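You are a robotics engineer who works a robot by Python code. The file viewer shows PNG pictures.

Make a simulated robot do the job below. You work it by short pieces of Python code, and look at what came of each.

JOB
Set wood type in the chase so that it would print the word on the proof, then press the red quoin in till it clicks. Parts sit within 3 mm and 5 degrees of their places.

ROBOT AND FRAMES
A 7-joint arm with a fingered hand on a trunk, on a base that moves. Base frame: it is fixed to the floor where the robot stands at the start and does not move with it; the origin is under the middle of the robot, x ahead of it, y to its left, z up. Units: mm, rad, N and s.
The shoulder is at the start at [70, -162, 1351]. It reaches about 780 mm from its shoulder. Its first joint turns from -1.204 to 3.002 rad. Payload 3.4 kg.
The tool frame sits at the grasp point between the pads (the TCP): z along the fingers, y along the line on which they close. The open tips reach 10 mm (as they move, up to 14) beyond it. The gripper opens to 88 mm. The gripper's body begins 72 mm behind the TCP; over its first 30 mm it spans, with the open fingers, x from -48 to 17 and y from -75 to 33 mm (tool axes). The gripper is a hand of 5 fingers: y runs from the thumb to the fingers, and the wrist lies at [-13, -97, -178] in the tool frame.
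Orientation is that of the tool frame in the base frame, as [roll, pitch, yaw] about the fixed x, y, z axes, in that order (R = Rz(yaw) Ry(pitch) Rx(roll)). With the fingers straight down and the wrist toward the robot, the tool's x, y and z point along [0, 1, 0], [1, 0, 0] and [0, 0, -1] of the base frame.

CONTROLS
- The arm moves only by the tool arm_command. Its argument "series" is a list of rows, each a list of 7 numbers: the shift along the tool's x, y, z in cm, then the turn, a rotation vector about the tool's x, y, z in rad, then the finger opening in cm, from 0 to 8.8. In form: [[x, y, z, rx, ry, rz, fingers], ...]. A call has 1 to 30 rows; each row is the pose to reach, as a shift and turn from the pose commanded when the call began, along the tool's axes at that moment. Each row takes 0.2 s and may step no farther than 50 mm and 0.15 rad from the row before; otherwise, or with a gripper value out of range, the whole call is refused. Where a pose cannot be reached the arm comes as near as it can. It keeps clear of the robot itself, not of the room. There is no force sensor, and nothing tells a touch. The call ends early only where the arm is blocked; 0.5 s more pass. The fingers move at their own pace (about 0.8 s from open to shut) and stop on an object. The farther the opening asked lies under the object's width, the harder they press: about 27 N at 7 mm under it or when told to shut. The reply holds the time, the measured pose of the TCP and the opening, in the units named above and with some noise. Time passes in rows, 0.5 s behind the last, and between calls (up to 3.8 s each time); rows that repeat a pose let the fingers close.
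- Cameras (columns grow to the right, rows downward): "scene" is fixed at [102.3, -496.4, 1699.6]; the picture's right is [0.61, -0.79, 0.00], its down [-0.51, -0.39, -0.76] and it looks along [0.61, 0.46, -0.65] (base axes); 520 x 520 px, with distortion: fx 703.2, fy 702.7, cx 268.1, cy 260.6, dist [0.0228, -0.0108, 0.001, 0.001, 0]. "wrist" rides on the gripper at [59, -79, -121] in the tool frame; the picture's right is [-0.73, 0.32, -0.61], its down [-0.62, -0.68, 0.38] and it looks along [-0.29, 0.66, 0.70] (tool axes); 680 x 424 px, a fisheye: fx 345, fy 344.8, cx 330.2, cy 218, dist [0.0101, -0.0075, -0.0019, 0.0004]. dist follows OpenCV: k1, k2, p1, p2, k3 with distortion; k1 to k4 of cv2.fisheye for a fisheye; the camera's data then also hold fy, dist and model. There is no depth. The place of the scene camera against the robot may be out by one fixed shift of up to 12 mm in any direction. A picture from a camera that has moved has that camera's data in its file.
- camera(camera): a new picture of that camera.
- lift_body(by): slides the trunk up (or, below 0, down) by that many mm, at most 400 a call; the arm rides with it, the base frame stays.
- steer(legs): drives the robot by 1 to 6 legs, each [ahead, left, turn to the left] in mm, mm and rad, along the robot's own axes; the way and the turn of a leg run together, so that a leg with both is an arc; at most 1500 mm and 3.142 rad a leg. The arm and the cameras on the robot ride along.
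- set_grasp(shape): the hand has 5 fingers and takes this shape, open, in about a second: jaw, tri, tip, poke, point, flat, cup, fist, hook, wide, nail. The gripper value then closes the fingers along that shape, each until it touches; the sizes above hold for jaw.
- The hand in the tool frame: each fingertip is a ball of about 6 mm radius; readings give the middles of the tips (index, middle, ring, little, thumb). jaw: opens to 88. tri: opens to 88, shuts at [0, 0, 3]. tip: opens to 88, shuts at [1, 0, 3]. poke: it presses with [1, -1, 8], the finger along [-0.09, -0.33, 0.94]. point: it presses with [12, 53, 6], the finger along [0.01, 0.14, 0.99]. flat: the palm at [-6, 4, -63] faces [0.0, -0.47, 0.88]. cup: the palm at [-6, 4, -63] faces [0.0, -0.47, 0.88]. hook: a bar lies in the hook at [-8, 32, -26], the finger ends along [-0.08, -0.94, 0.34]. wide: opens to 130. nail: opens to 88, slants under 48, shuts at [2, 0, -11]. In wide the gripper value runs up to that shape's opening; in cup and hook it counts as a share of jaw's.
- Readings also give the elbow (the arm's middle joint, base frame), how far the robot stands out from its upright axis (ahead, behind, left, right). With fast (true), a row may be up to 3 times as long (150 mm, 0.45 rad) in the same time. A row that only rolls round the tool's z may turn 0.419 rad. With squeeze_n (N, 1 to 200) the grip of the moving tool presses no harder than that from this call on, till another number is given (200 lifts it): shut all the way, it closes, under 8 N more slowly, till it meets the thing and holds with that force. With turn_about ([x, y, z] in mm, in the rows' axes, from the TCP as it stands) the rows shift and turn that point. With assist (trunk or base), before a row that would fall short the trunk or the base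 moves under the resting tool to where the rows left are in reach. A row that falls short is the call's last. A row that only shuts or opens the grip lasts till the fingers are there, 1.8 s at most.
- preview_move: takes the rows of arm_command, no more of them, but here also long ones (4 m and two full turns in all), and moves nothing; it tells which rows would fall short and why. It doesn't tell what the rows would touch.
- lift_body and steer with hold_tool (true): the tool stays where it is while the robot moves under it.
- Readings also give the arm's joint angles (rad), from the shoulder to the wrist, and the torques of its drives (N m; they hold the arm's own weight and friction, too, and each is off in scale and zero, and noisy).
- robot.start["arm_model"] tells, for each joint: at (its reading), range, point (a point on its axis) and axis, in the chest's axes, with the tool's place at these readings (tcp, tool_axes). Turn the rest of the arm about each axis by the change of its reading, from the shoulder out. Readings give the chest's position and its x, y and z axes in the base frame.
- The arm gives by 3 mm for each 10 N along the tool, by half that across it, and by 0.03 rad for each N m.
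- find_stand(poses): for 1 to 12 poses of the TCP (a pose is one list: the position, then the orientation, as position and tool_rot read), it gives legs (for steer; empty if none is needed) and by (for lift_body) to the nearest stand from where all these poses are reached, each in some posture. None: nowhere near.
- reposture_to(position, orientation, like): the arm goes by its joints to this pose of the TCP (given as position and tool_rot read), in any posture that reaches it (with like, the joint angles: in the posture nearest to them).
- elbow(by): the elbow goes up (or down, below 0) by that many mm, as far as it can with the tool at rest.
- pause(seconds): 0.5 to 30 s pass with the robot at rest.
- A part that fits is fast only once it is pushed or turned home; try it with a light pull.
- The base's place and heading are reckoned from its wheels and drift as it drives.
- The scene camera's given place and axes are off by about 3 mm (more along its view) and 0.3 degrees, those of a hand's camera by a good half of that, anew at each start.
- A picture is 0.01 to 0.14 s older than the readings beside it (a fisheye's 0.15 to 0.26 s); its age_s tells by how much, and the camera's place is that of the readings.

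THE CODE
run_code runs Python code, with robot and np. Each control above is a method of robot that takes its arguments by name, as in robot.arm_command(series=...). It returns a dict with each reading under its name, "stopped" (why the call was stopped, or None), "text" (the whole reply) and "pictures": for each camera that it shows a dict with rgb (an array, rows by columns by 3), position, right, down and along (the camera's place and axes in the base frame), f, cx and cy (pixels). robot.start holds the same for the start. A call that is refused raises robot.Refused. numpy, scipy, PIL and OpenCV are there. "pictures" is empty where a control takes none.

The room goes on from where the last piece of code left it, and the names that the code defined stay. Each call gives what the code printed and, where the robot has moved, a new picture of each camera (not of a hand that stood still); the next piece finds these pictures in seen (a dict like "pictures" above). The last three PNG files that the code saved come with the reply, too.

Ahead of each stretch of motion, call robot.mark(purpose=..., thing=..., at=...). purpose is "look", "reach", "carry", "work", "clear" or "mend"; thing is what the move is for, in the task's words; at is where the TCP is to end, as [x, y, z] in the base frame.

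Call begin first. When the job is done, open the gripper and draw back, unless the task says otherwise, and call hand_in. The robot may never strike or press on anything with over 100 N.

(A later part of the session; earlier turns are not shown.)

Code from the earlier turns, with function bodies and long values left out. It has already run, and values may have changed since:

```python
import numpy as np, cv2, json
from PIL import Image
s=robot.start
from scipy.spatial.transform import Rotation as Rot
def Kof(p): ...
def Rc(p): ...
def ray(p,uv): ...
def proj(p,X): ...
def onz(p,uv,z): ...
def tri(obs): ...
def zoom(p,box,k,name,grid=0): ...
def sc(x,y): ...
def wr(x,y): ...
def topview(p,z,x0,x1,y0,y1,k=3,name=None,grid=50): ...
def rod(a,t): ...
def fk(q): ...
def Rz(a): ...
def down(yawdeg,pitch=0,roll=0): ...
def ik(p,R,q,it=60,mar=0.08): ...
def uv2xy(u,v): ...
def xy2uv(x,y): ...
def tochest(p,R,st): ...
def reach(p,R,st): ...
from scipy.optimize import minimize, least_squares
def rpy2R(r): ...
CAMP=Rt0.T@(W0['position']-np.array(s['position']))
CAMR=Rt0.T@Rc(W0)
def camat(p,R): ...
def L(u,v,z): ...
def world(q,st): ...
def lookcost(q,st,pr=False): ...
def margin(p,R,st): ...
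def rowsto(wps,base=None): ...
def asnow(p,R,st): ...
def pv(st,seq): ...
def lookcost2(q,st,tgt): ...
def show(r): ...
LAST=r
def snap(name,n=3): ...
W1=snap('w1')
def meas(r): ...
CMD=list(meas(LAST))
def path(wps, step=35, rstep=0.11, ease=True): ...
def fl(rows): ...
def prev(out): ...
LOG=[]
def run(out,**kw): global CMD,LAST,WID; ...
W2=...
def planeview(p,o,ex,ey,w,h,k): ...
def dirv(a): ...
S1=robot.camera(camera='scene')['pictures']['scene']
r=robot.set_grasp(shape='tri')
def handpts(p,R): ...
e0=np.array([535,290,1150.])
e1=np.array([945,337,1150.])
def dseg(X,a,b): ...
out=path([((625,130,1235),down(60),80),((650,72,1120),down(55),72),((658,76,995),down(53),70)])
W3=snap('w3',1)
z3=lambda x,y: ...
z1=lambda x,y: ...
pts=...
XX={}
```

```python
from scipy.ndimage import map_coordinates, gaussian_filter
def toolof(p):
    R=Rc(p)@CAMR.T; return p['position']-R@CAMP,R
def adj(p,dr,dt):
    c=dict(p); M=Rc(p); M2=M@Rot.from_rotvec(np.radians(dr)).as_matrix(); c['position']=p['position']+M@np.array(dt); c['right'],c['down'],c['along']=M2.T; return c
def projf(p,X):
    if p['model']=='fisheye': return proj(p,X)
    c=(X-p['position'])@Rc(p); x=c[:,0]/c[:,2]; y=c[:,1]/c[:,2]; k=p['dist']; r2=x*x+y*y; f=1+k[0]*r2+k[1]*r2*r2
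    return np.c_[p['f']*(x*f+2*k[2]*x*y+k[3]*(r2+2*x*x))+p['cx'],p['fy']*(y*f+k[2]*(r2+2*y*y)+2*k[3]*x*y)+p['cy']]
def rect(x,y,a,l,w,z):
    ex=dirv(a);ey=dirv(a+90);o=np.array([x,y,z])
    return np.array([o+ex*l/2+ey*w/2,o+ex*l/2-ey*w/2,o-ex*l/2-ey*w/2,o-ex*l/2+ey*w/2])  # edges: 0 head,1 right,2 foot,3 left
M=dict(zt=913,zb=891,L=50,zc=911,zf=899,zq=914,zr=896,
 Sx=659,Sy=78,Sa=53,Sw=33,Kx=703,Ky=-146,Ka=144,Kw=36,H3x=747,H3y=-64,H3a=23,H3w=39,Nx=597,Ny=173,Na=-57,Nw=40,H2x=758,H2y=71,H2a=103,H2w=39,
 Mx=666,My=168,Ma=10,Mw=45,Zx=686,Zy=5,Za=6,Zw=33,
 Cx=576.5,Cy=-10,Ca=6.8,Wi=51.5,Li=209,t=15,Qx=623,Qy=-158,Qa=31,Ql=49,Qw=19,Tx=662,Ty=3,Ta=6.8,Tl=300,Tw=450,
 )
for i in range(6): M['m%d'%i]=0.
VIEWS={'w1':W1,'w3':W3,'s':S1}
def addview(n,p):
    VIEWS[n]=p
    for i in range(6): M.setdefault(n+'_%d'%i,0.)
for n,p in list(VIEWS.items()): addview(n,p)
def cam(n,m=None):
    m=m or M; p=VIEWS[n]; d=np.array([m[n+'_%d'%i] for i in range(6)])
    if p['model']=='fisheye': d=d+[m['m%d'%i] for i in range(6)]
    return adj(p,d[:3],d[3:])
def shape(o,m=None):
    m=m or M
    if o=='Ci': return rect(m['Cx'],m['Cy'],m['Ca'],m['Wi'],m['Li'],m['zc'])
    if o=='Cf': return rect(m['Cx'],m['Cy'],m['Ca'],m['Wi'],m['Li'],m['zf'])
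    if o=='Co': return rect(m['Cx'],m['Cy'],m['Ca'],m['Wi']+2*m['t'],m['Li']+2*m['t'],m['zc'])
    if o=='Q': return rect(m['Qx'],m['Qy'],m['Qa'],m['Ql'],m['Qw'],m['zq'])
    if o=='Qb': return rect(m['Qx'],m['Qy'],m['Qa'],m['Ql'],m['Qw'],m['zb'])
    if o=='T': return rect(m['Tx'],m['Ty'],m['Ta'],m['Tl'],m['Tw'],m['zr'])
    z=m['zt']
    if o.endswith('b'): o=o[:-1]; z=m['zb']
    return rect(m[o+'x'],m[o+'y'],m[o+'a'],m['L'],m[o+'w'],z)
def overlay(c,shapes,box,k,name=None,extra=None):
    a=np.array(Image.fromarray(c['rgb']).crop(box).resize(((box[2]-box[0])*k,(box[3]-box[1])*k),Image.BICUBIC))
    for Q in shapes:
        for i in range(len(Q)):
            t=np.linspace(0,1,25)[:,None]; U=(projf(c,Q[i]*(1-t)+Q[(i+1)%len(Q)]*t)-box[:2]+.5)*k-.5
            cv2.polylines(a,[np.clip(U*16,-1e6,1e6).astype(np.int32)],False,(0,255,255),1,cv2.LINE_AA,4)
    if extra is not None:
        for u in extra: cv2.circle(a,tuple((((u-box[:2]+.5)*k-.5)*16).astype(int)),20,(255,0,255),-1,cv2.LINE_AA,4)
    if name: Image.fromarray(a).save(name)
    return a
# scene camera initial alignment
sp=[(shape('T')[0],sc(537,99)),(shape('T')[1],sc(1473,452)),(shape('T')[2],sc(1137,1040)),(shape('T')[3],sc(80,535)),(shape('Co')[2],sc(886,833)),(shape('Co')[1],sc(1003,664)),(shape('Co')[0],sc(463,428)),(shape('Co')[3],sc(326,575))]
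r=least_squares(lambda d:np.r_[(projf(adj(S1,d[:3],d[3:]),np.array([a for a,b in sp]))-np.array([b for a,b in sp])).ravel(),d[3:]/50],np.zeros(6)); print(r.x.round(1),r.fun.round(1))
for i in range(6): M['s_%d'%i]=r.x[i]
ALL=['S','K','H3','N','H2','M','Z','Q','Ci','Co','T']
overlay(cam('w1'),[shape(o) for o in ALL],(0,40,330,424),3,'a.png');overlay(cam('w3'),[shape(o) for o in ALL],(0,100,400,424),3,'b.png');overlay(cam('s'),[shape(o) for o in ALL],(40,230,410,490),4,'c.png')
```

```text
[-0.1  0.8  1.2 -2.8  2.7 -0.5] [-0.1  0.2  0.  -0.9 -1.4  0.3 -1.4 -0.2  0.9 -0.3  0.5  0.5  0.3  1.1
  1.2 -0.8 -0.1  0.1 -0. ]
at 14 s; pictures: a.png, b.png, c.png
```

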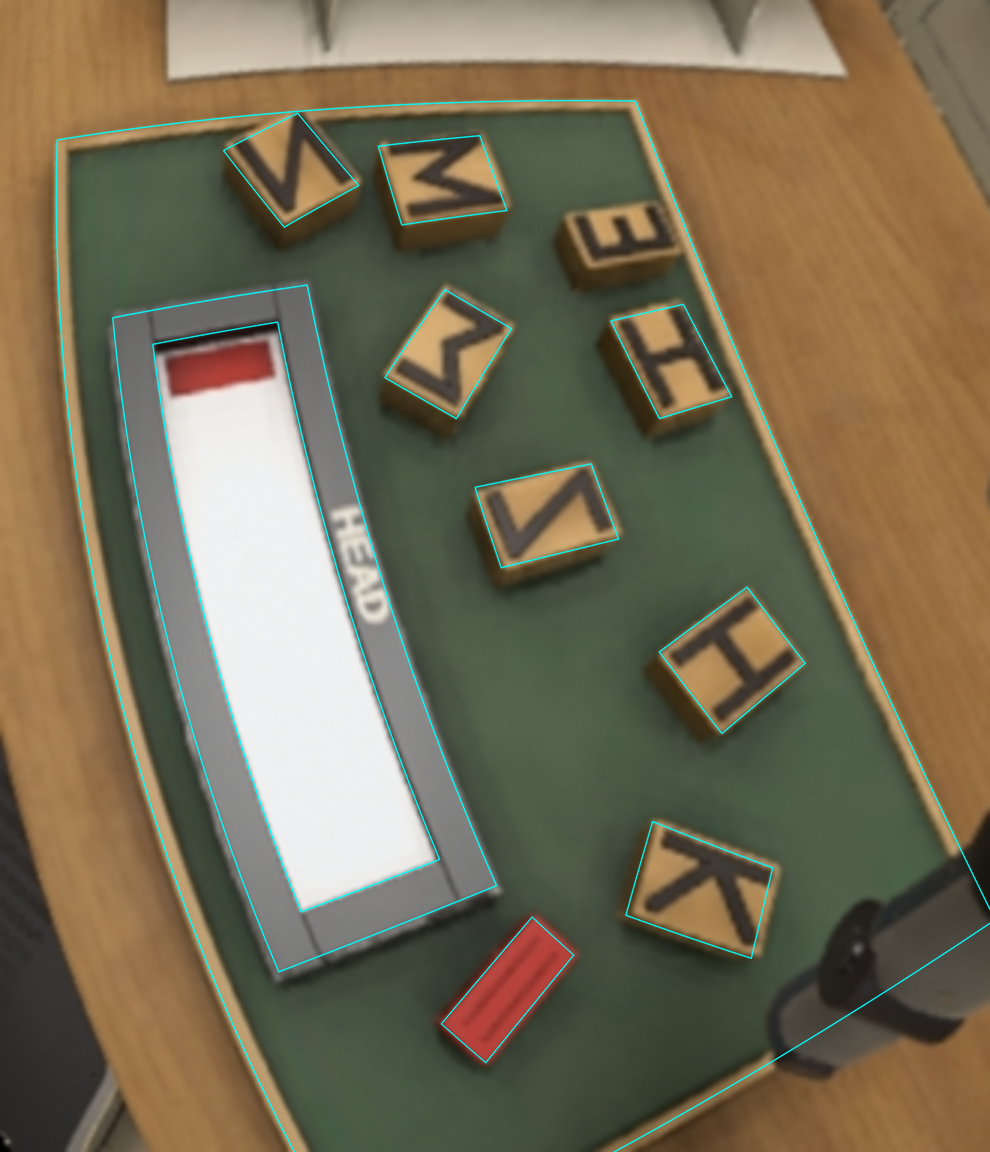

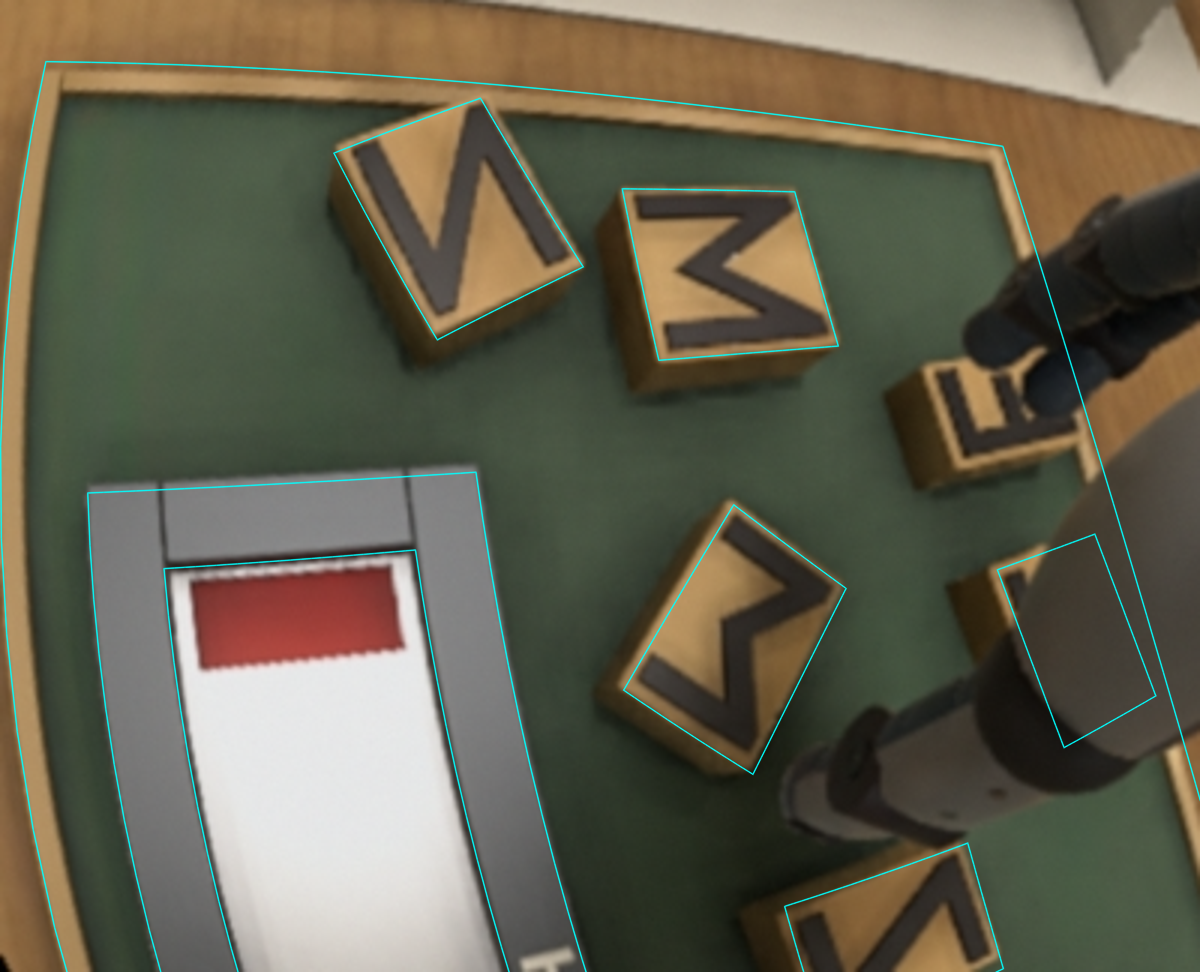

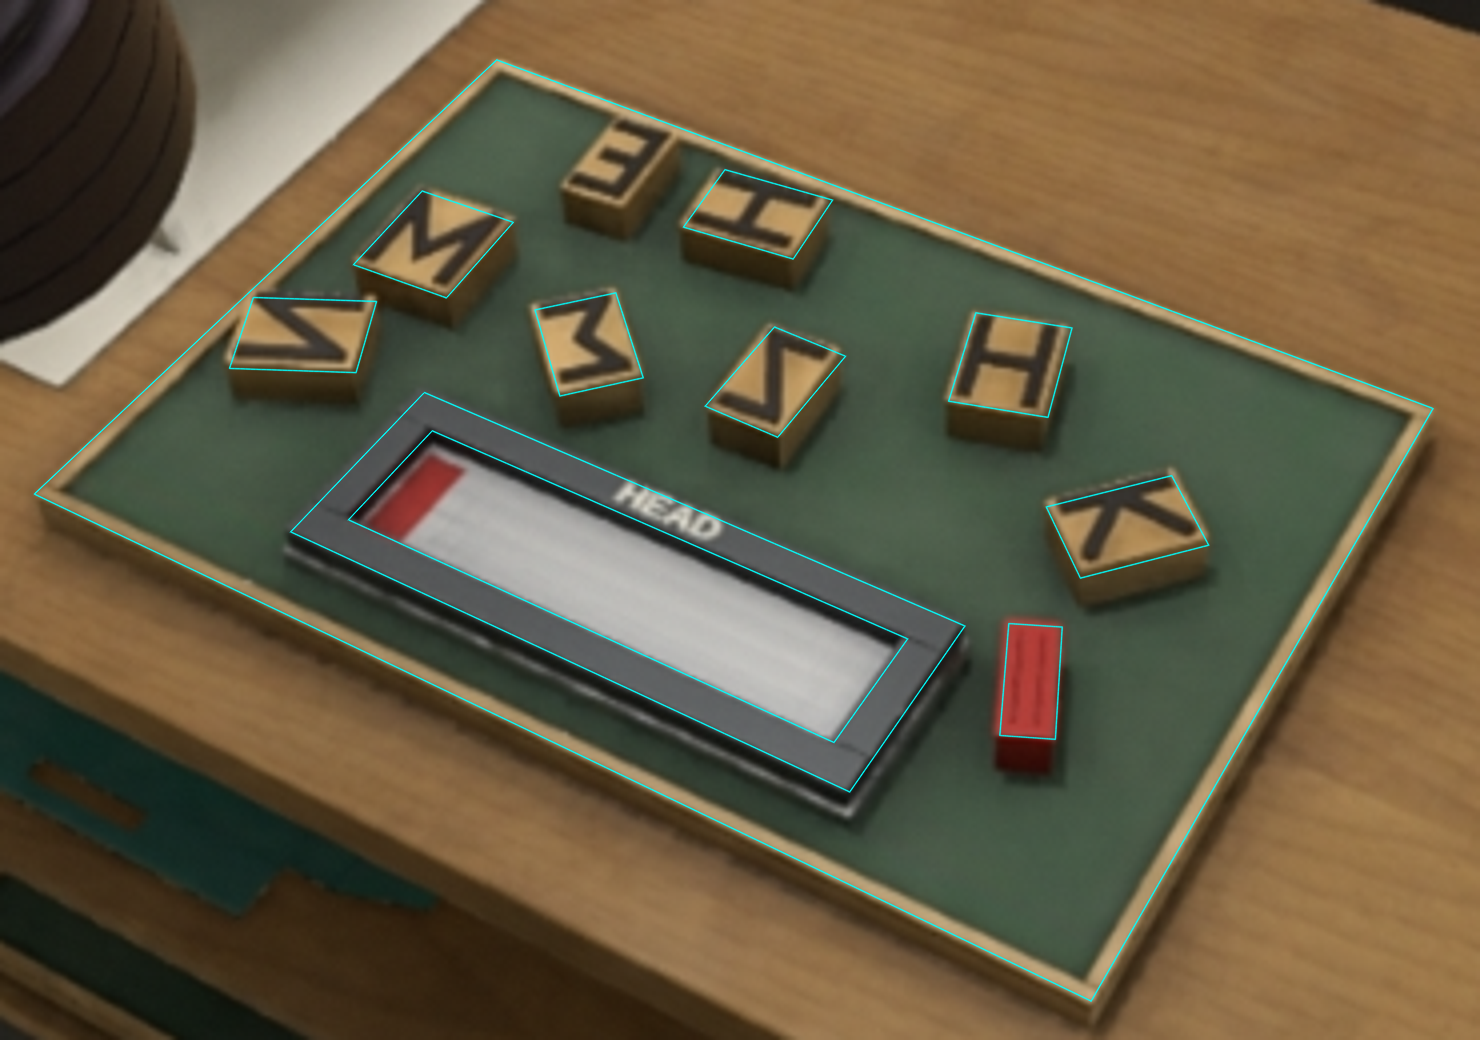

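```python
M['Tl']=288;M['Tw']=436
def handmask(p,tips):
    m=np.zeros(p['rgb'].shape[:2],np.uint8)
    if p['model']!='fisheye': return m
    c=camat(np.zeros(3),np.eye(3)); U=proj(c,np.array(tips,float))
    def hull(u,r,root):
        a=np.linspace(0,6.28,16); P=np.r_[u+r*np.c_[np.cos(a),np.sin(a)],root].astype(np.int32); cv2.fillConvexPoly(m,cv2.convexHull(P),1)
    hull(U[4],26,[(330,290),(365,368),(450,315),(440,210),(375,235)])
    hull(U[0],17,[(360,165),(415,140),(420,215)]);hull(U[1],17,[(415,150),(425,222),(380,240)])
    cv2.fillPoly(m,[np.array([(400,140),(680,140),(680,424),(490,424),(430,320),(400,220)],np.int32)],1)
    return m
MASK={'w1':handmask(W1,s['fingertips']),'w3':handmask(W3,LOG[-1]['fingertips']),'s':handmask(S1,None)}
def findedge(c,A,B,center,pol,ch,rng=2.0,mask=None,margin=2.5,thr=6,sp=2.0,tr=(0,1)):
    # pol=+1: inside brighter than outside in channel ch
    n=max(3,int(np.linalg.norm(np.diff(projf(c,np.array([A,B])),axis=0))/sp)); Ln=np.linalg.norm(B-A)
    t=np.linspace(max(tr[0],margin/Ln),min(tr[1],1-margin/Ln),min(n,60)); X=A+t[:,None]*(B-A)
    U=projf(c,X); T=projf(c,X+(B-A)/Ln*.5)-U; T/=np.linalg.norm(T,axis=1,keepdims=True); N=np.c_[-T[:,1],T[:,0]]
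    inw=(center-A)-(center-A)@(B-A)/Ln**2*(B-A); inw/=np.linalg.norm(inw)
    N*=np.sign(((projf(c,X+inw*.5)-U)*N).sum(1))[:,None]
    img=c['rgb'].astype(float)@np.array(ch,float); H,Wd=img.shape
    ok=(U[:,0]>4)&(U[:,0]<Wd-5)&(U[:,1]>4)&(U[:,1]<H-5)
    if mask is not None: ok&=mask[np.clip(U[:,1].astype(int),0,H-1),np.clip(U[:,0].astype(int),0,Wd-1)]==0
    if ok.sum()==0: return t[:0],U[:0],N[:0]
    t,U,N,T=t[ok],U[ok],N[ok],T[ok]
    ss=np.arange(-rng-.5,rng+.51,.1); g=0
    for dt in (-1,0,1):
        Pq=U[:,None]+ss[None,:,None]*N[:,None]+dt*T[:,None]
        g=g+map_coordinates(img,[Pq[...,1],Pq[...,0]],order=3,mode='nearest')/3
    d=(g[:,10:]-g[:,:-10])*pol; sm=ss[5:-5]; i=d.argmax(1); good=(i>0)&(i<d.shape[1]-1)&(d.max(1)>thr)
    return t[good],(U+sm[i][:,None]*N)[good],N[good]
RED=(1,0,0);GR=(.33,.34,.33);RG_=(1,-1,0)
def collect(n,objs,rng=2.0):
    c=cam(n); obs=[]
    for o in objs:
        Q=shape(o); ce=Q.mean(0)
        for i in range(4):
            A,B=Q[i],Q[(i+1)%4]; outn=(A+B)/2-ce; outn/=np.linalg.norm(outn); v=c['position']-(A+B)/2; facing=v@outn/v[2]
            if o=='T': pol,ch=-1,RED
            elif o=='Ci': pol,ch=(1 if facing>-0.02 else -1),GR
            elif o=='Cf':
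                if facing>-0.2: continue
                pol,ch=1,GR
            elif o=='Co':
                if facing<0.15 and c['model']!='fisheye': pol,ch=1,(0,-1,1)
                else: pol,ch=1,(0,0,1)
            elif o.endswith('b'):
                if facing<0.25: continue
                pol,ch=1,RG_
            else: pol,ch=1,RED
            t,U,N=findedge(c,A,B,ce,pol,ch,rng,MASK[n],thr=4 if o.endswith('b') else 6)
            if len(t): obs.append((n,o,i,t,U,N))
    return obs
PRI={}
def solve(obs,free,pr=True):
    def f(x):
        m=dict(M); m.update(zip(free,x)); res=[]; cs={}; sh={}
        for n,o,i,t,U,N in obs:
            if n not in cs: cs[n]=cam(n,m)
            if o not in sh: sh[o]=shape(o,m)
            Q=sh[o]; X=Q[i]+t[:,None]*(Q[(i+1)%4]-Q[i]); e=((projf(cs[n],X)-U)*N).sum(1)
            res.append(np.sign(e)*np.sqrt(2*0.4**2*(np.sqrt(1+(e/0.4)**2)-1))/0.3/np.sqrt(max(1,len(t)/3)))
        for k in free:
            if k[0]=='m' and k[1].isdigit(): res.append([m[k]/(0.2 if int(k[1])<3 else 1.8)])
            elif '_' in k and k[0]=='w': res.append([m[k]/(0.08 if int(k[-1])<3 else 0.4)])
            elif k in PRI: res.append([(m[k]-PRI[k][0])/PRI[k][1]])
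            else: res.append([(m[k]-M[k])/30])
        return np.concatenate(res)
    r=least_squares(f,[M[k] for k in free],max_nfev=12); M.update(zip(free,map(float,r.x)))
    sd=np.sqrt(np.diag(np.linalg.inv(r.jac.T@r.jac)))
    if pr: print('cost',round(r.cost,1),'; '.join(f'{k} {M[k]:.2f}±{e:.2f}' for k,e in zip(free,sd)))
BL=['S','K','H3','N','H2','M','Z']
OBJ={'w1':BL+[b+'b' for b in BL]+['Q','Ci','Co','Cf','T'],'w3':['S','N','M','Z','Sb','Nb','Mb','Ci','Co','Cf','T'],'s':BL+[b+'b' for b in BL]+['Q','Qb','Ci','Co','Cf','T']}
for it,rg in enumerate((3,2,1.5)):
    obs=sum([collect(n,OBJ[n],rg) for n in OBJ],[]); solve(obs,list(M),it==2)
def ov(n,box,k,name,objs=None): overlay(cam(n),[shape(o) for o in (objs or OBJ[n])],box,k,name,np.vstack([o[4] for o in obs if o[0]==n]))
ov('w1',(0,40,330,424),3,'a.png');ov('w3',(0,100,400,424),3,'b.png');ov('s',(40,230,410,490),4,'c.png')
```

```text
cost 134.2 zt 908.24±1.98; zb 887.67±2.01; L 52.00±0.17; zc 905.68±1.99; zf 896.03±2.01; zq 908.05±2.02; zr 890.63±2.02; Sx 660.54±1.88; Sy 79.73±1.82; Sa 52.93±0.31; Sw 34.72±0.18; Kx 706.85±2.00; Ky -148.03±1.88; Ka 144.23±0.41; Kw 37.39±0.28; H3x 747.96±2.04; H3y -65.22±1.91; H3a 22.92±0.42; H3w 39.38±0.27; Nx 598.38±1.85; Ny 177.25±1.84; Na -58.70±0.29; Nw 42.25±0.21; H2x 759.34±2.06; H2y 72.04±1.96; H2a 103.98±0.45; H2w 40.23±0.35; Mx 668.23±1.94; My 170.72±1.91; Ma 10.90±0.29; Mw 47.67±0.24; Zx 687.65±1.92; Zy 4.73±1.83; Za 9.90±0.36; Zw 32.75±0.21; Cx 576.71±1.77; Cy -9.23±1.70; Ca 6.72±0.17; Wi 53.21±0.21; Li 212.68±0.60; t 15.57±0.09; Qx 624.07±1.89; Qy -159.96±1.79; Qa 30.61±0.43; Ql 51.74±0.28; Qw 20.55±0.22; Tx 662.11±1.92; Ty 0.87±1.82; Ta 6.66±0.17; Tl 291.87±1.00; Tw 445.12±1.33; m0 -0.26±0.13; m1 -0.20±0.10; m2 0.01±0.13; m3 0.76±1.72; m4 -0.39±1.67; m5 0.84±1.73; w1_0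 -0.07±0.06; w1_1 -0.02±0.07; w1_2 -0.04±0.06; w1_3 -0.03±0.38; w1_4 0.34±0.36; w1_5 0.23±0.38; w3_0 0.02±0.06; w3_1 -0.01±0.07; w3_2 0.04±0.06; w3_3 0.07±0.38; w3_4 -0.36±0.36; w3_5 -0.19±0.38; s_0 -0.35±0.10; s_1 0.78±0.15; s_2 1.33±0.12; s_3 0.95±2.74; s_4 -0.07±2.49; s_5 -12.30±2.75
at 14 s; pictures: a.png, b.png, c.png
```

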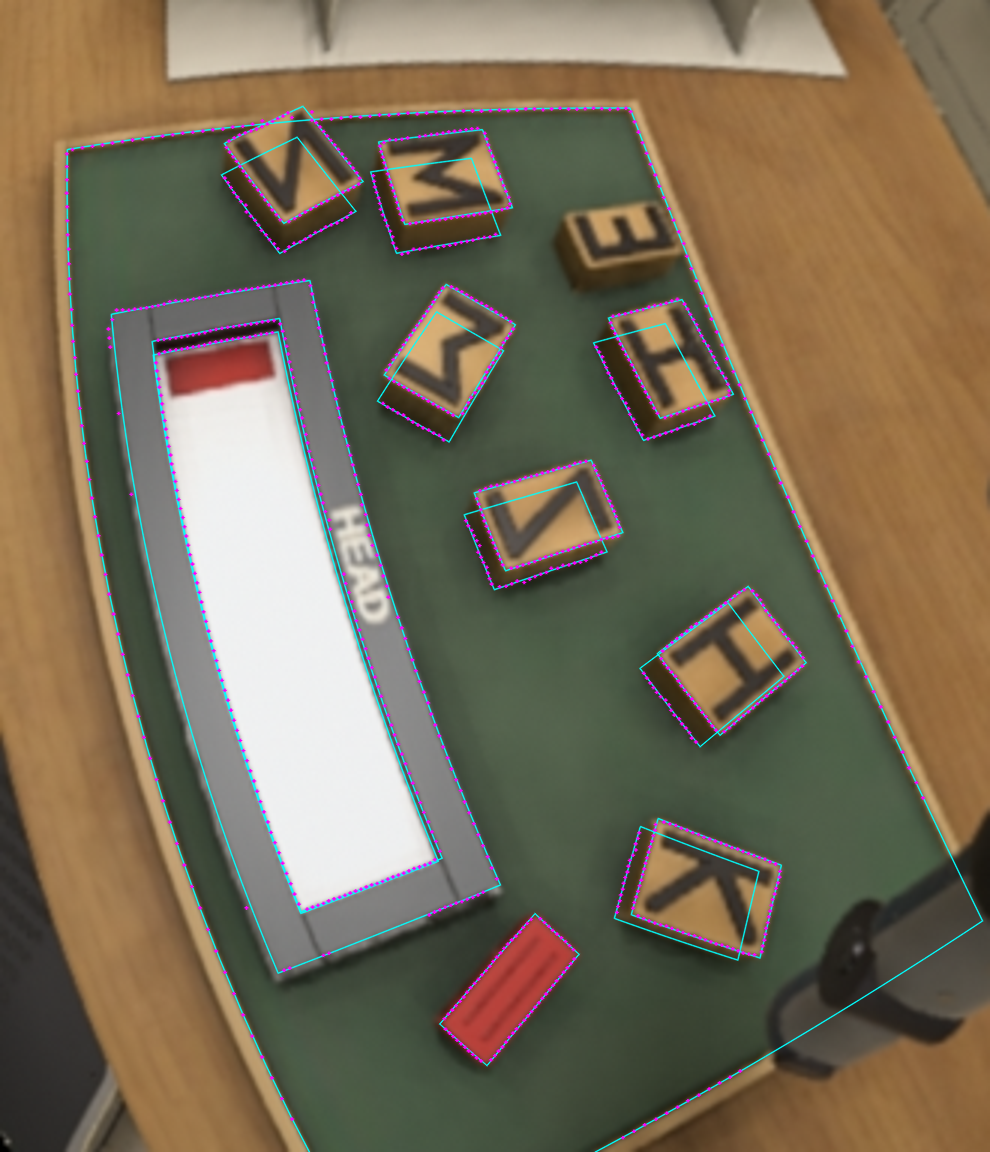

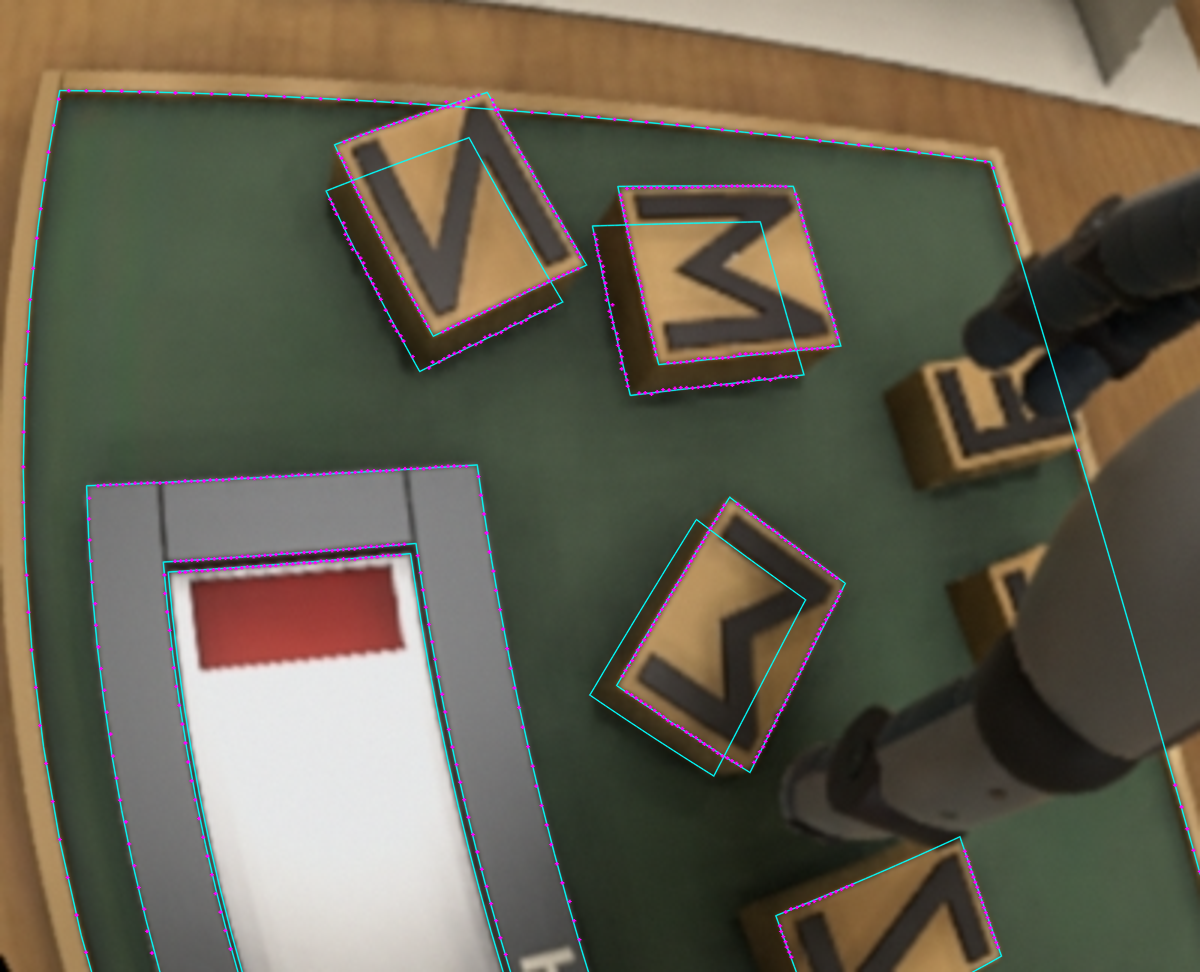

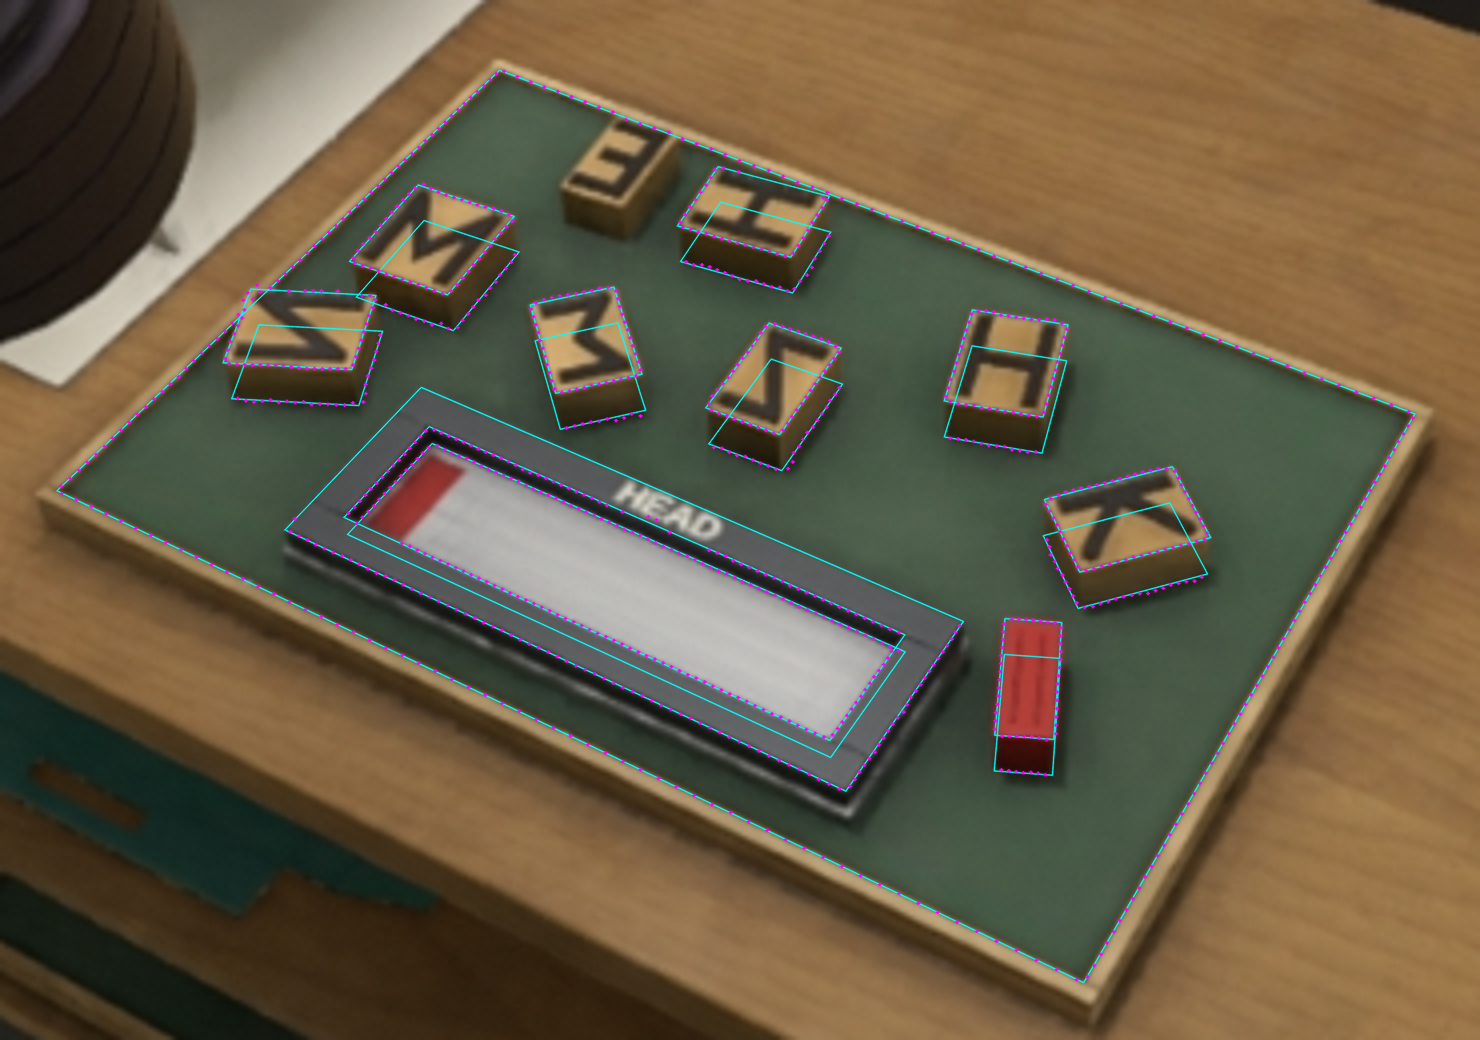

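```python
def tipov(p,tips,name,box=(240,180,380,410),k=6,mount=None,gain=1.8):
    c=camat(np.zeros(3),np.eye(3)); c['rgb']=np.clip(p['rgb'].astype(float)*gain,0,255).astype(np.uint8)
    if mount is not None: c=adj(c,mount[:3],mount[3:])
    sh=[]
    for i in (0,1,4):
        t=np.array(tips[i],float); v=t-c['position']; v/=np.linalg.norm(v); a=np.cross(v,[0,0,1]); a/=np.linalg.norm(a); b=np.cross(v,a)
        sh.append(np.array([t+6*(np.cos(x)*a+np.sin(x)*b) for x in np.linspace(0,6.283,17)[:-1]]))
    return overlay(c,sh,box,k,name)
a=tipov(W3,LOG[-1]['fingertips'],None,k=5); b=tipov(W1,s['fingertips'],None,k=5)
Image.fromarray(np.hstack([a,b])).save('a.png')
print(toolof(W3)[0],LOG[-1]['position'],toolof(W1)[0],toolof(W2)[0], CAMP)
```

```text
[656.86378391  76.4774866  995.21407024] [655.1, 76.5, 995.7] [ 651.82519395 -131.29481217 1145.49407087] [ 588.22028987  375.92092342 1254.42528394] [  59.44060843  -79.0242539  -122.65566178]
at 14 s; pictures: a.png
```

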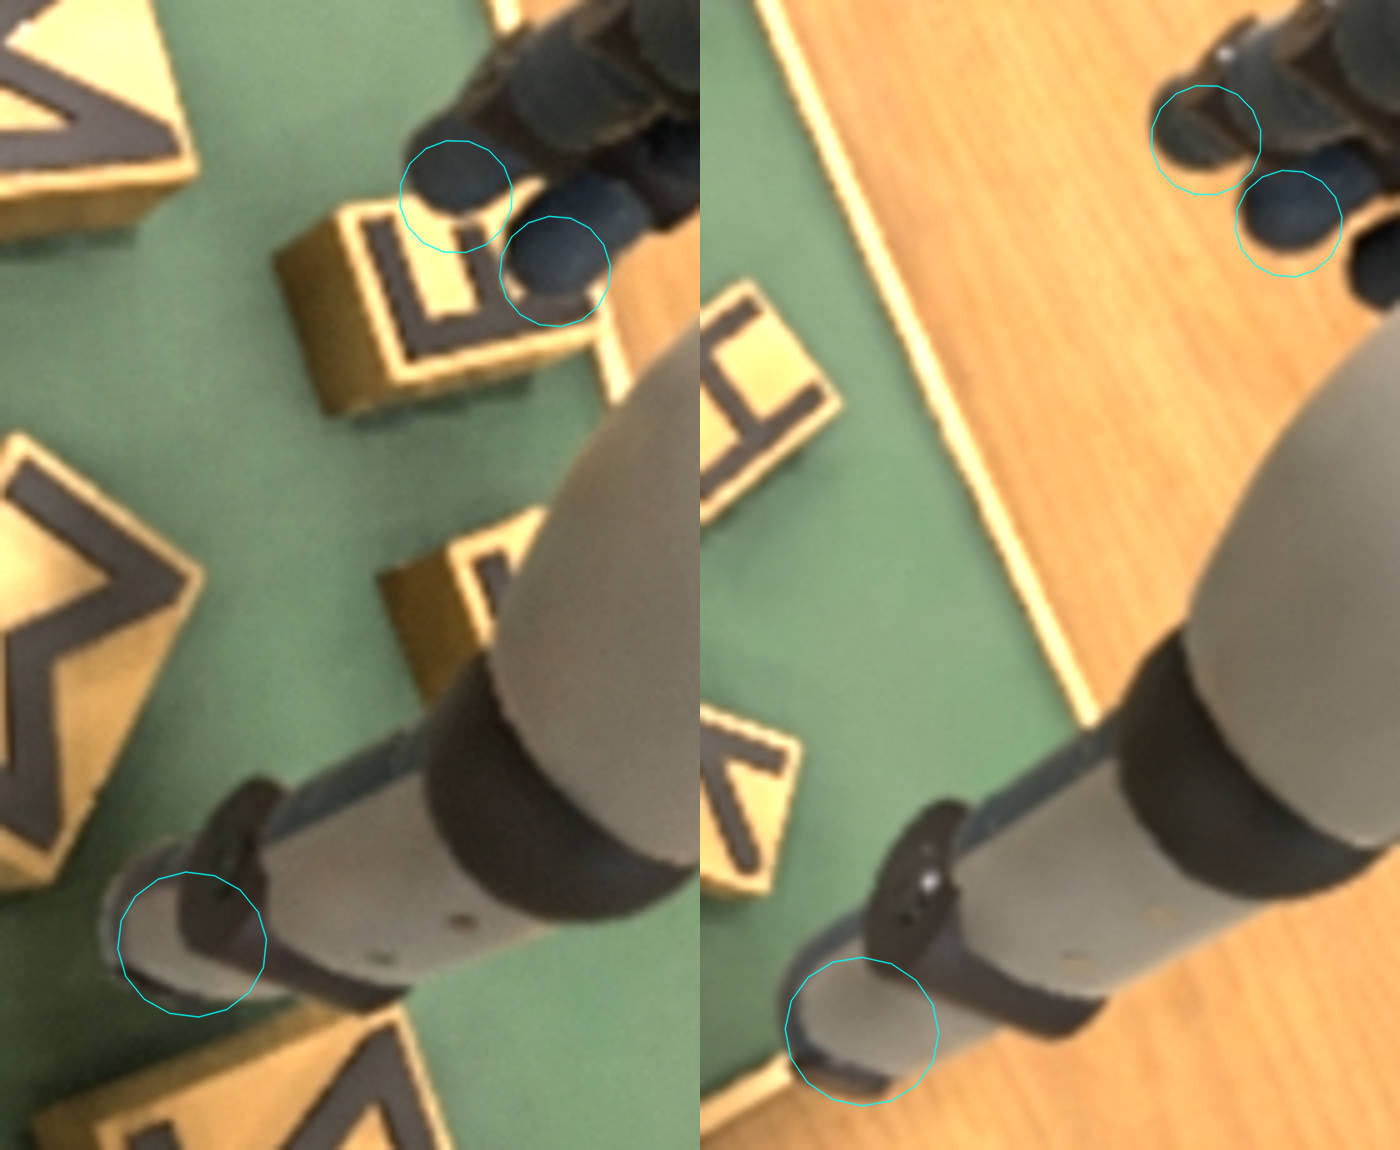

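```python
for i in range(4):
    p=robot.camera(camera='wrist')['pictures']['wrist']; print(p['position'],p['along'],p['right'],p['age_s'])
print(W3['position'],W3['along'],W3['age_s'])
r=robot.pause(seconds=0.5); print(r['position'],r['tool_rot'],r['width'],r['fingertips'],r['joint angles'],r['joint torques'],r['chest position'],r['chest axes'])
p=robot.camera(camera='wrist')['pictures']['wrist']; P,R=meas(r); print(p['position'],R.T@(p['position']-P),np.degrees(Rot.from_matrix(CAMR.T@R.T@Rc(p)).as_rotvec()))
d=p['rgb'].astype(float)-W3['rgb']; print(d.std())
print(cv2.phaseCorrelate(p['rgb'][100:400,20:240,0].astype(np.float32),W3['rgb'][100:400,20:240,0].astype(np.float32)))
print(CMD)
```

```text
[ 561.9   49.5 1118. ] [ 0.6247  0.3509 -0.6976] [ 0.7756 -0.1746  0.6067] 0.23
[ 561.9   49.5 1118. ] [ 0.6247  0.3509 -0.6976] [ 0.7756 -0.1746  0.6067] 0.23
[ 561.9   49.5 1118. ] [ 0.6247  0.3509 -0.6976] [ 0.7756 -0.1746  0.6067] 0.23
[ 561.9   49.5 1118. ] [ 0.6247  0.3509 -0.6976] [ 0.7756 -0.1746  0.6067] 0.23
[ 561.9   49.5 1118. ] [ 0.6247  0.3509 -0.6976] 0.23
[657.7, 78.6, 994.9] [-3.139, 0.0, 2.5] 72.2 [[6.6, 40.8, 4.3], [-7.3, 41.2, 3.5], [-21.3, -5.6, -47.5], [-29.9, -7.8, -52.4], [0.1, -42.2, 2.7]] [1.372, 1.115, -2.093, 1.922, 0.405, -0.6, 1.311] [10.76, 1.89, 5.21, 0.97, -0.22, 0.14, -0.01] [152.3, -36.6, 1377.9] [[0.7599, 0.6501, -0.0005], [-0.6501, 0.7599, 0.0021], [0.0017, -0.0012, 1.0]]
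[ 562.2   49.3 1118.1] [  58.97398146  -80.94674128 -122.99054674] [-0.0922414   0.1364801  -0.06285475]
8.909964234549646
((0.5871839002478794, -0.227502673607205), 1.0294187544080946)
[array([658.,  76., 995.]), array([[-0.79863551,  0.60181502,  0.        ],
       [ 0.60181502,  0.79863551,  0.        ],
       [ 0.        ,  0.        , -1.        ]])]
at 15 s; pictures: scene, wrist
```

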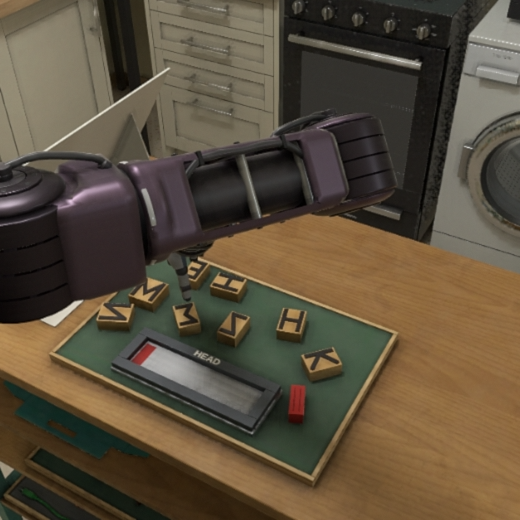

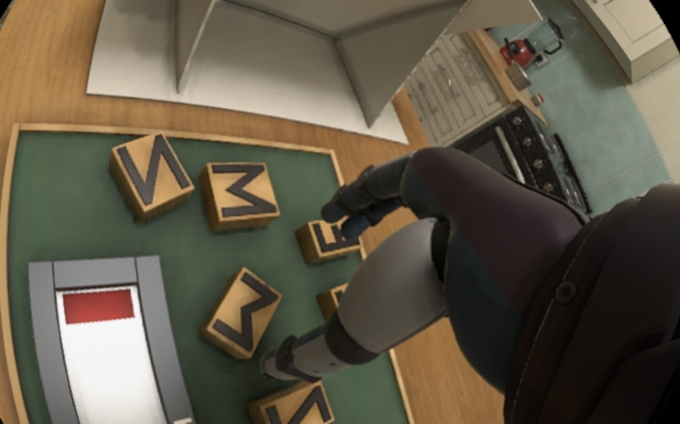

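```python
CAMP=np.array([59,-79.3,-122.]); CAMR=CAMR@Rot.from_rotvec(np.radians([-0.045,0.07,-0.03])).as_matrix()
U_,_,V_=np.linalg.svd(CAMR); CAMR=U_@V_
def ortho(R): U_,_,V_=np.linalg.svd(R); return U_@V_
def toolof(p):
    R=ortho(Rc(p))@CAMR.T; return p['position']-R@CAMP,R
def yawof(R): return np.degrees(np.arctan2(R[1,1],R[0,1]))
def offs(p=None):
    p=p or robot.camera(camera='wrist')['pictures']['wrist']; P,R=toolof(p)
    return P-CMD[0],np.degrees(Rot.from_matrix(R@CMD[1].T).as_rotvec())
print(offs())
o,_=offs()
G=np.array([M['Sx'],M['Sy'],907.0])-o; Rg=down(M['Sa'])
out=path([(G+[0,0,35],Rg,65),(G,Rg,65)],step=25)
out+= [(G,Rg,65),(G,Rg,0)]
print(prev(out),[x[0].round(1).tolist() for x in out])
robot.mark(purpose='reach',thing='type Σ',at=G.round().tolist())
run(out,squeeze_n=14); print(LAST['fingertips'],LAST['joint torques']); W4=snap('w4',1); print(offs(W4))
zoom(W4,(140,130,440,424),4,'a.png')
```

```text
(array([-1.11044097,  1.10706988,  0.97652038]), array([-0.16991441,  0.02478226,  0.2081893 ]))
every row is in reach [[659.2, 76.8, 983.9], [661.0, 78.1, 961.7], [661.6, 78.6, 939.5], [661.6, 78.6, 917.2], [661.6, 78.6, 906.0], [661.6, 78.6, 906.0], [661.6, 78.6, 906.0]]
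stopped None | pos [661.3  79.2 906.7] err [-0.3  0.6  0.7] roterr [-0.12  0.09  0.31] width 44.1 q [1.08, 0.965, -1.986, 1.627, 0.148, -0.473, 1.503] chest z 1378.4 t 18.2
[[6.9, 28.8, 2.9], [-6.7, 29.4, 3.6], [-19.5, -6.1, -53.0], [-29.5, -7.6, -57.5], [0.1, -30.2, 2.8]] [11.26, 3.71, 4.27, 0.54, -0.07, 0.13, -0.06]
(array([-0.0986054 ,  0.53489624,  0.91226287]), array([-0.28378951,  0.1376125 ,  0.27378993]))
at 18 s; pictures: scene, wrist, a.png
```

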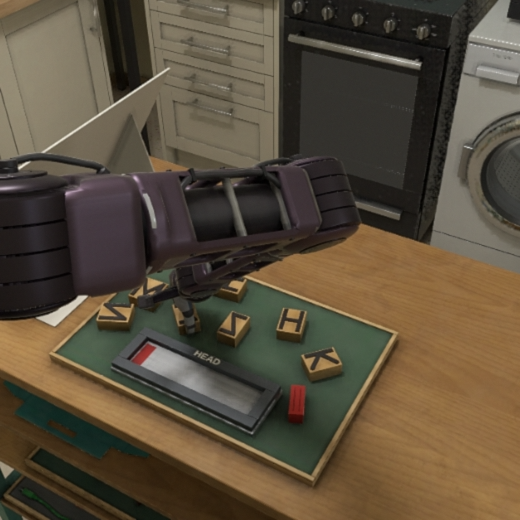

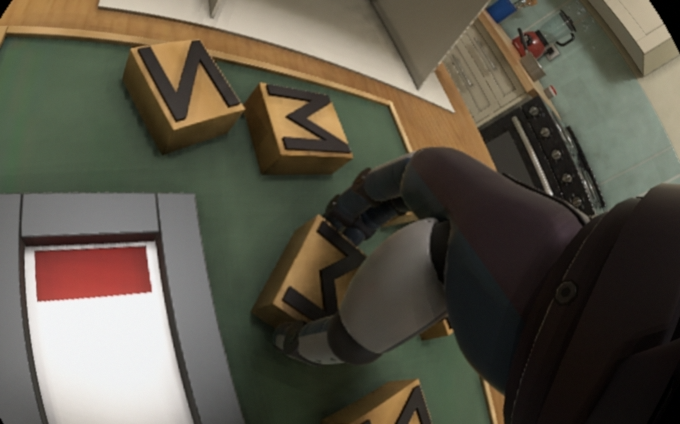

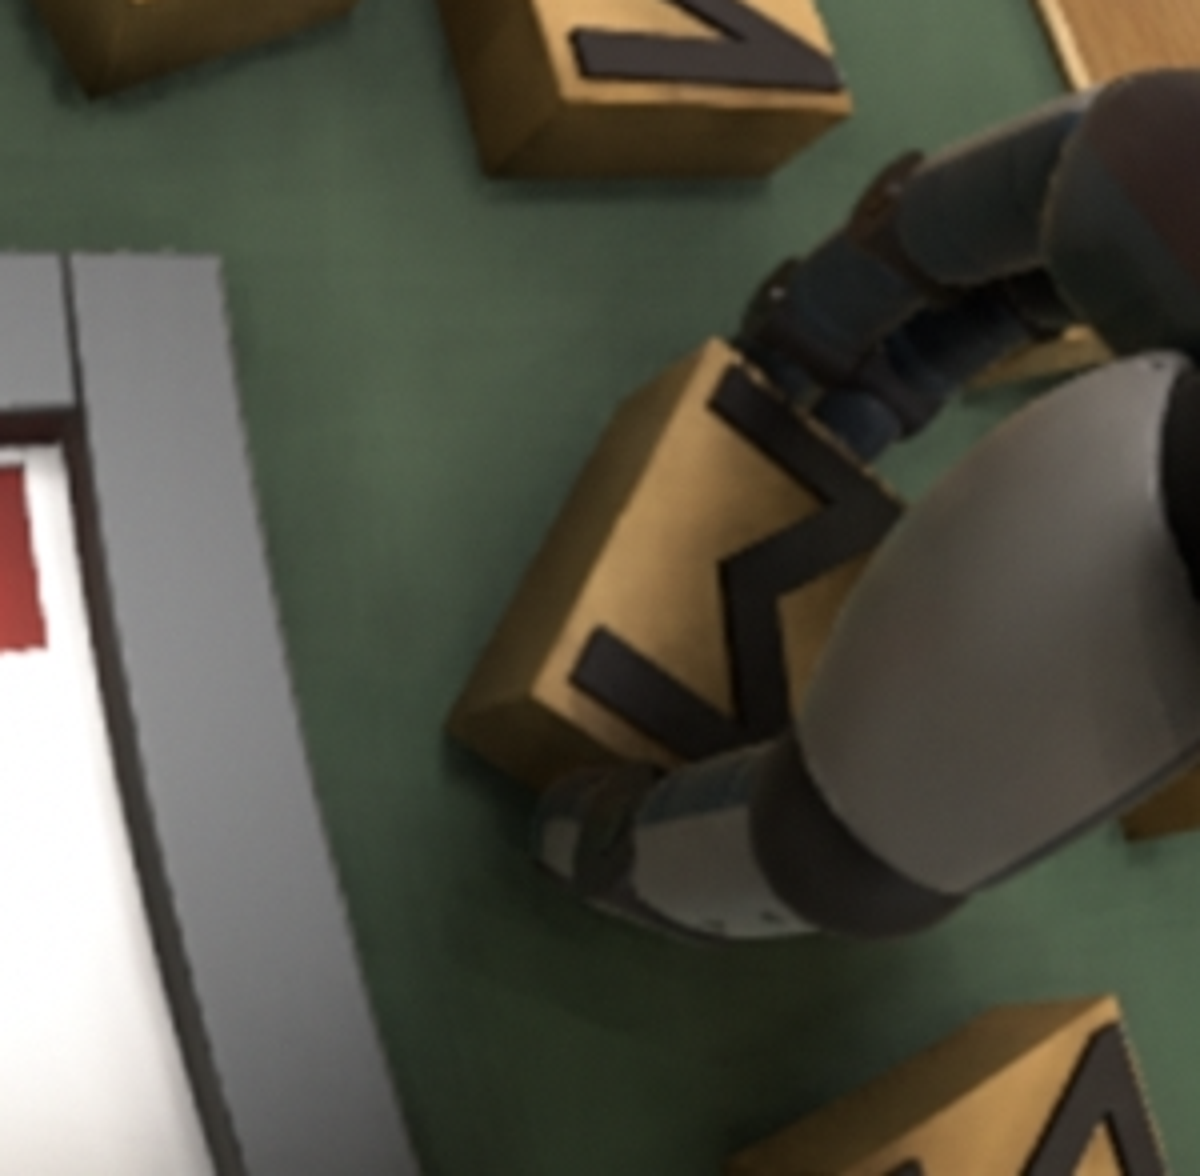

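```python
addview('w4',W4); MASK['w4']=handmask(W4,LAST['fingertips'])
M.update(Gx=M['Sx'],Gy=M['Sy'],Ga=M['Sa'],Gw=M['Sw'])
OBJ['w4']=['N','M','Nb','Mb','G','Gb','Z','Ci','Co','Cf','T']
for it,rg in enumerate((4,2.5,1.5)):
    obs=sum([collect(n,OBJ[n],rg if n=='w4' else 1.5) for n in OBJ],[]); solve(obs,list(M),it==2)
ov('w4',(0,20,440,424),3,'a.png')
P,R=toolof(W4); print([ (P+R@np.array(t)).round(1) for t in LAST['fingertips']])
```

```text
cost 204.9 zt 911.27±1.85; zb 890.72±1.87; L 51.48±0.13; zc 908.15±1.87; zf 898.15±1.89; zq 910.69±1.90; zr 893.07±1.88; Sx 659.49±1.75; Sy 78.96±1.77; Sa 52.84±0.30; Sw 34.43±0.17; Kx 705.14±1.85; Ky -147.17±1.84; Ka 144.17±0.41; Kw 37.11±0.26; H3x 746.07±1.85; H3y -65.06±1.88; H3a 22.84±0.42; H3w 39.06±0.25; Nx 598.16±1.73; Ny 175.80±1.74; Na -58.72±0.23; Nw 41.86±0.15; H2x 757.69±1.86; H2y 71.22±1.91; H2a 103.94±0.46; H2w 39.99±0.33; Mx 667.38±1.79; My 169.33±1.81; Ma 10.93±0.24; Mw 47.18±0.18; Zx 686.27±1.77; Zy 4.45±1.79; Za 9.70±0.31; Zw 32.55±0.19; Cx 576.39±1.67; Cy -9.14±1.67; Ca 6.74±0.16; Wi 52.33±0.17; Li 211.13±0.45; t 15.59±0.07; Qx 623.13±1.78; Qy -158.92±1.75; Qa 30.57±0.43; Ql 51.39±0.26; Qw 20.38±0.21; Tx 661.33±1.77; Ty 1.01±1.77; Ta 6.64±0.16; Tl 290.08±0.75; Tw 442.30±0.97; m0 -0.23±0.11; m1 -0.14±0.08; m2 0.06±0.12; m3 0.08±1.68; m4 -0.54±1.66; m5 0.35±1.70; w1_0 -0.05±0.06; w1_1 -0.00±0.06; w1_2 -0.00±0.05; w1_3 -0.20±0.38; w1_4 0.24±0.35; w1_5 0.45±0.37; w3_0 0.01±0.06; w3_1 0.06±0.06; w3_2 0.07±0.05; w3_3 0.98±0.30; w3_4 -0.12±0.30; w3_5 -0.92±0.27; s_0 -0.24±0.09; s_1 0.79±0.14; s_2 1.37±0.12; s_3 -0.04±2.62; s_4 1.39±2.45; s_5 -6.63±2.37; w4_0 0.01±0.06; w4_1 -0.08±0.06; w4_2 -0.05±0.06; w4_3 -0.78±0.32; w4_4 -0.14±0.29; w4_5 0.49±0.32; Gx 656.74±23.01; Gy 82.39±23.53; Ga 42.41±4.44; Gw 37.01±26.86
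[array([673.3, 106.3, 903.9]), array([684.5,  98.7, 903.2]), array([673.6,  62.9, 960. ]), array([680.8,  55.7, 964.5]), array([643.4,  55. , 904.3])]
at 18 s; pictures: a.png
```

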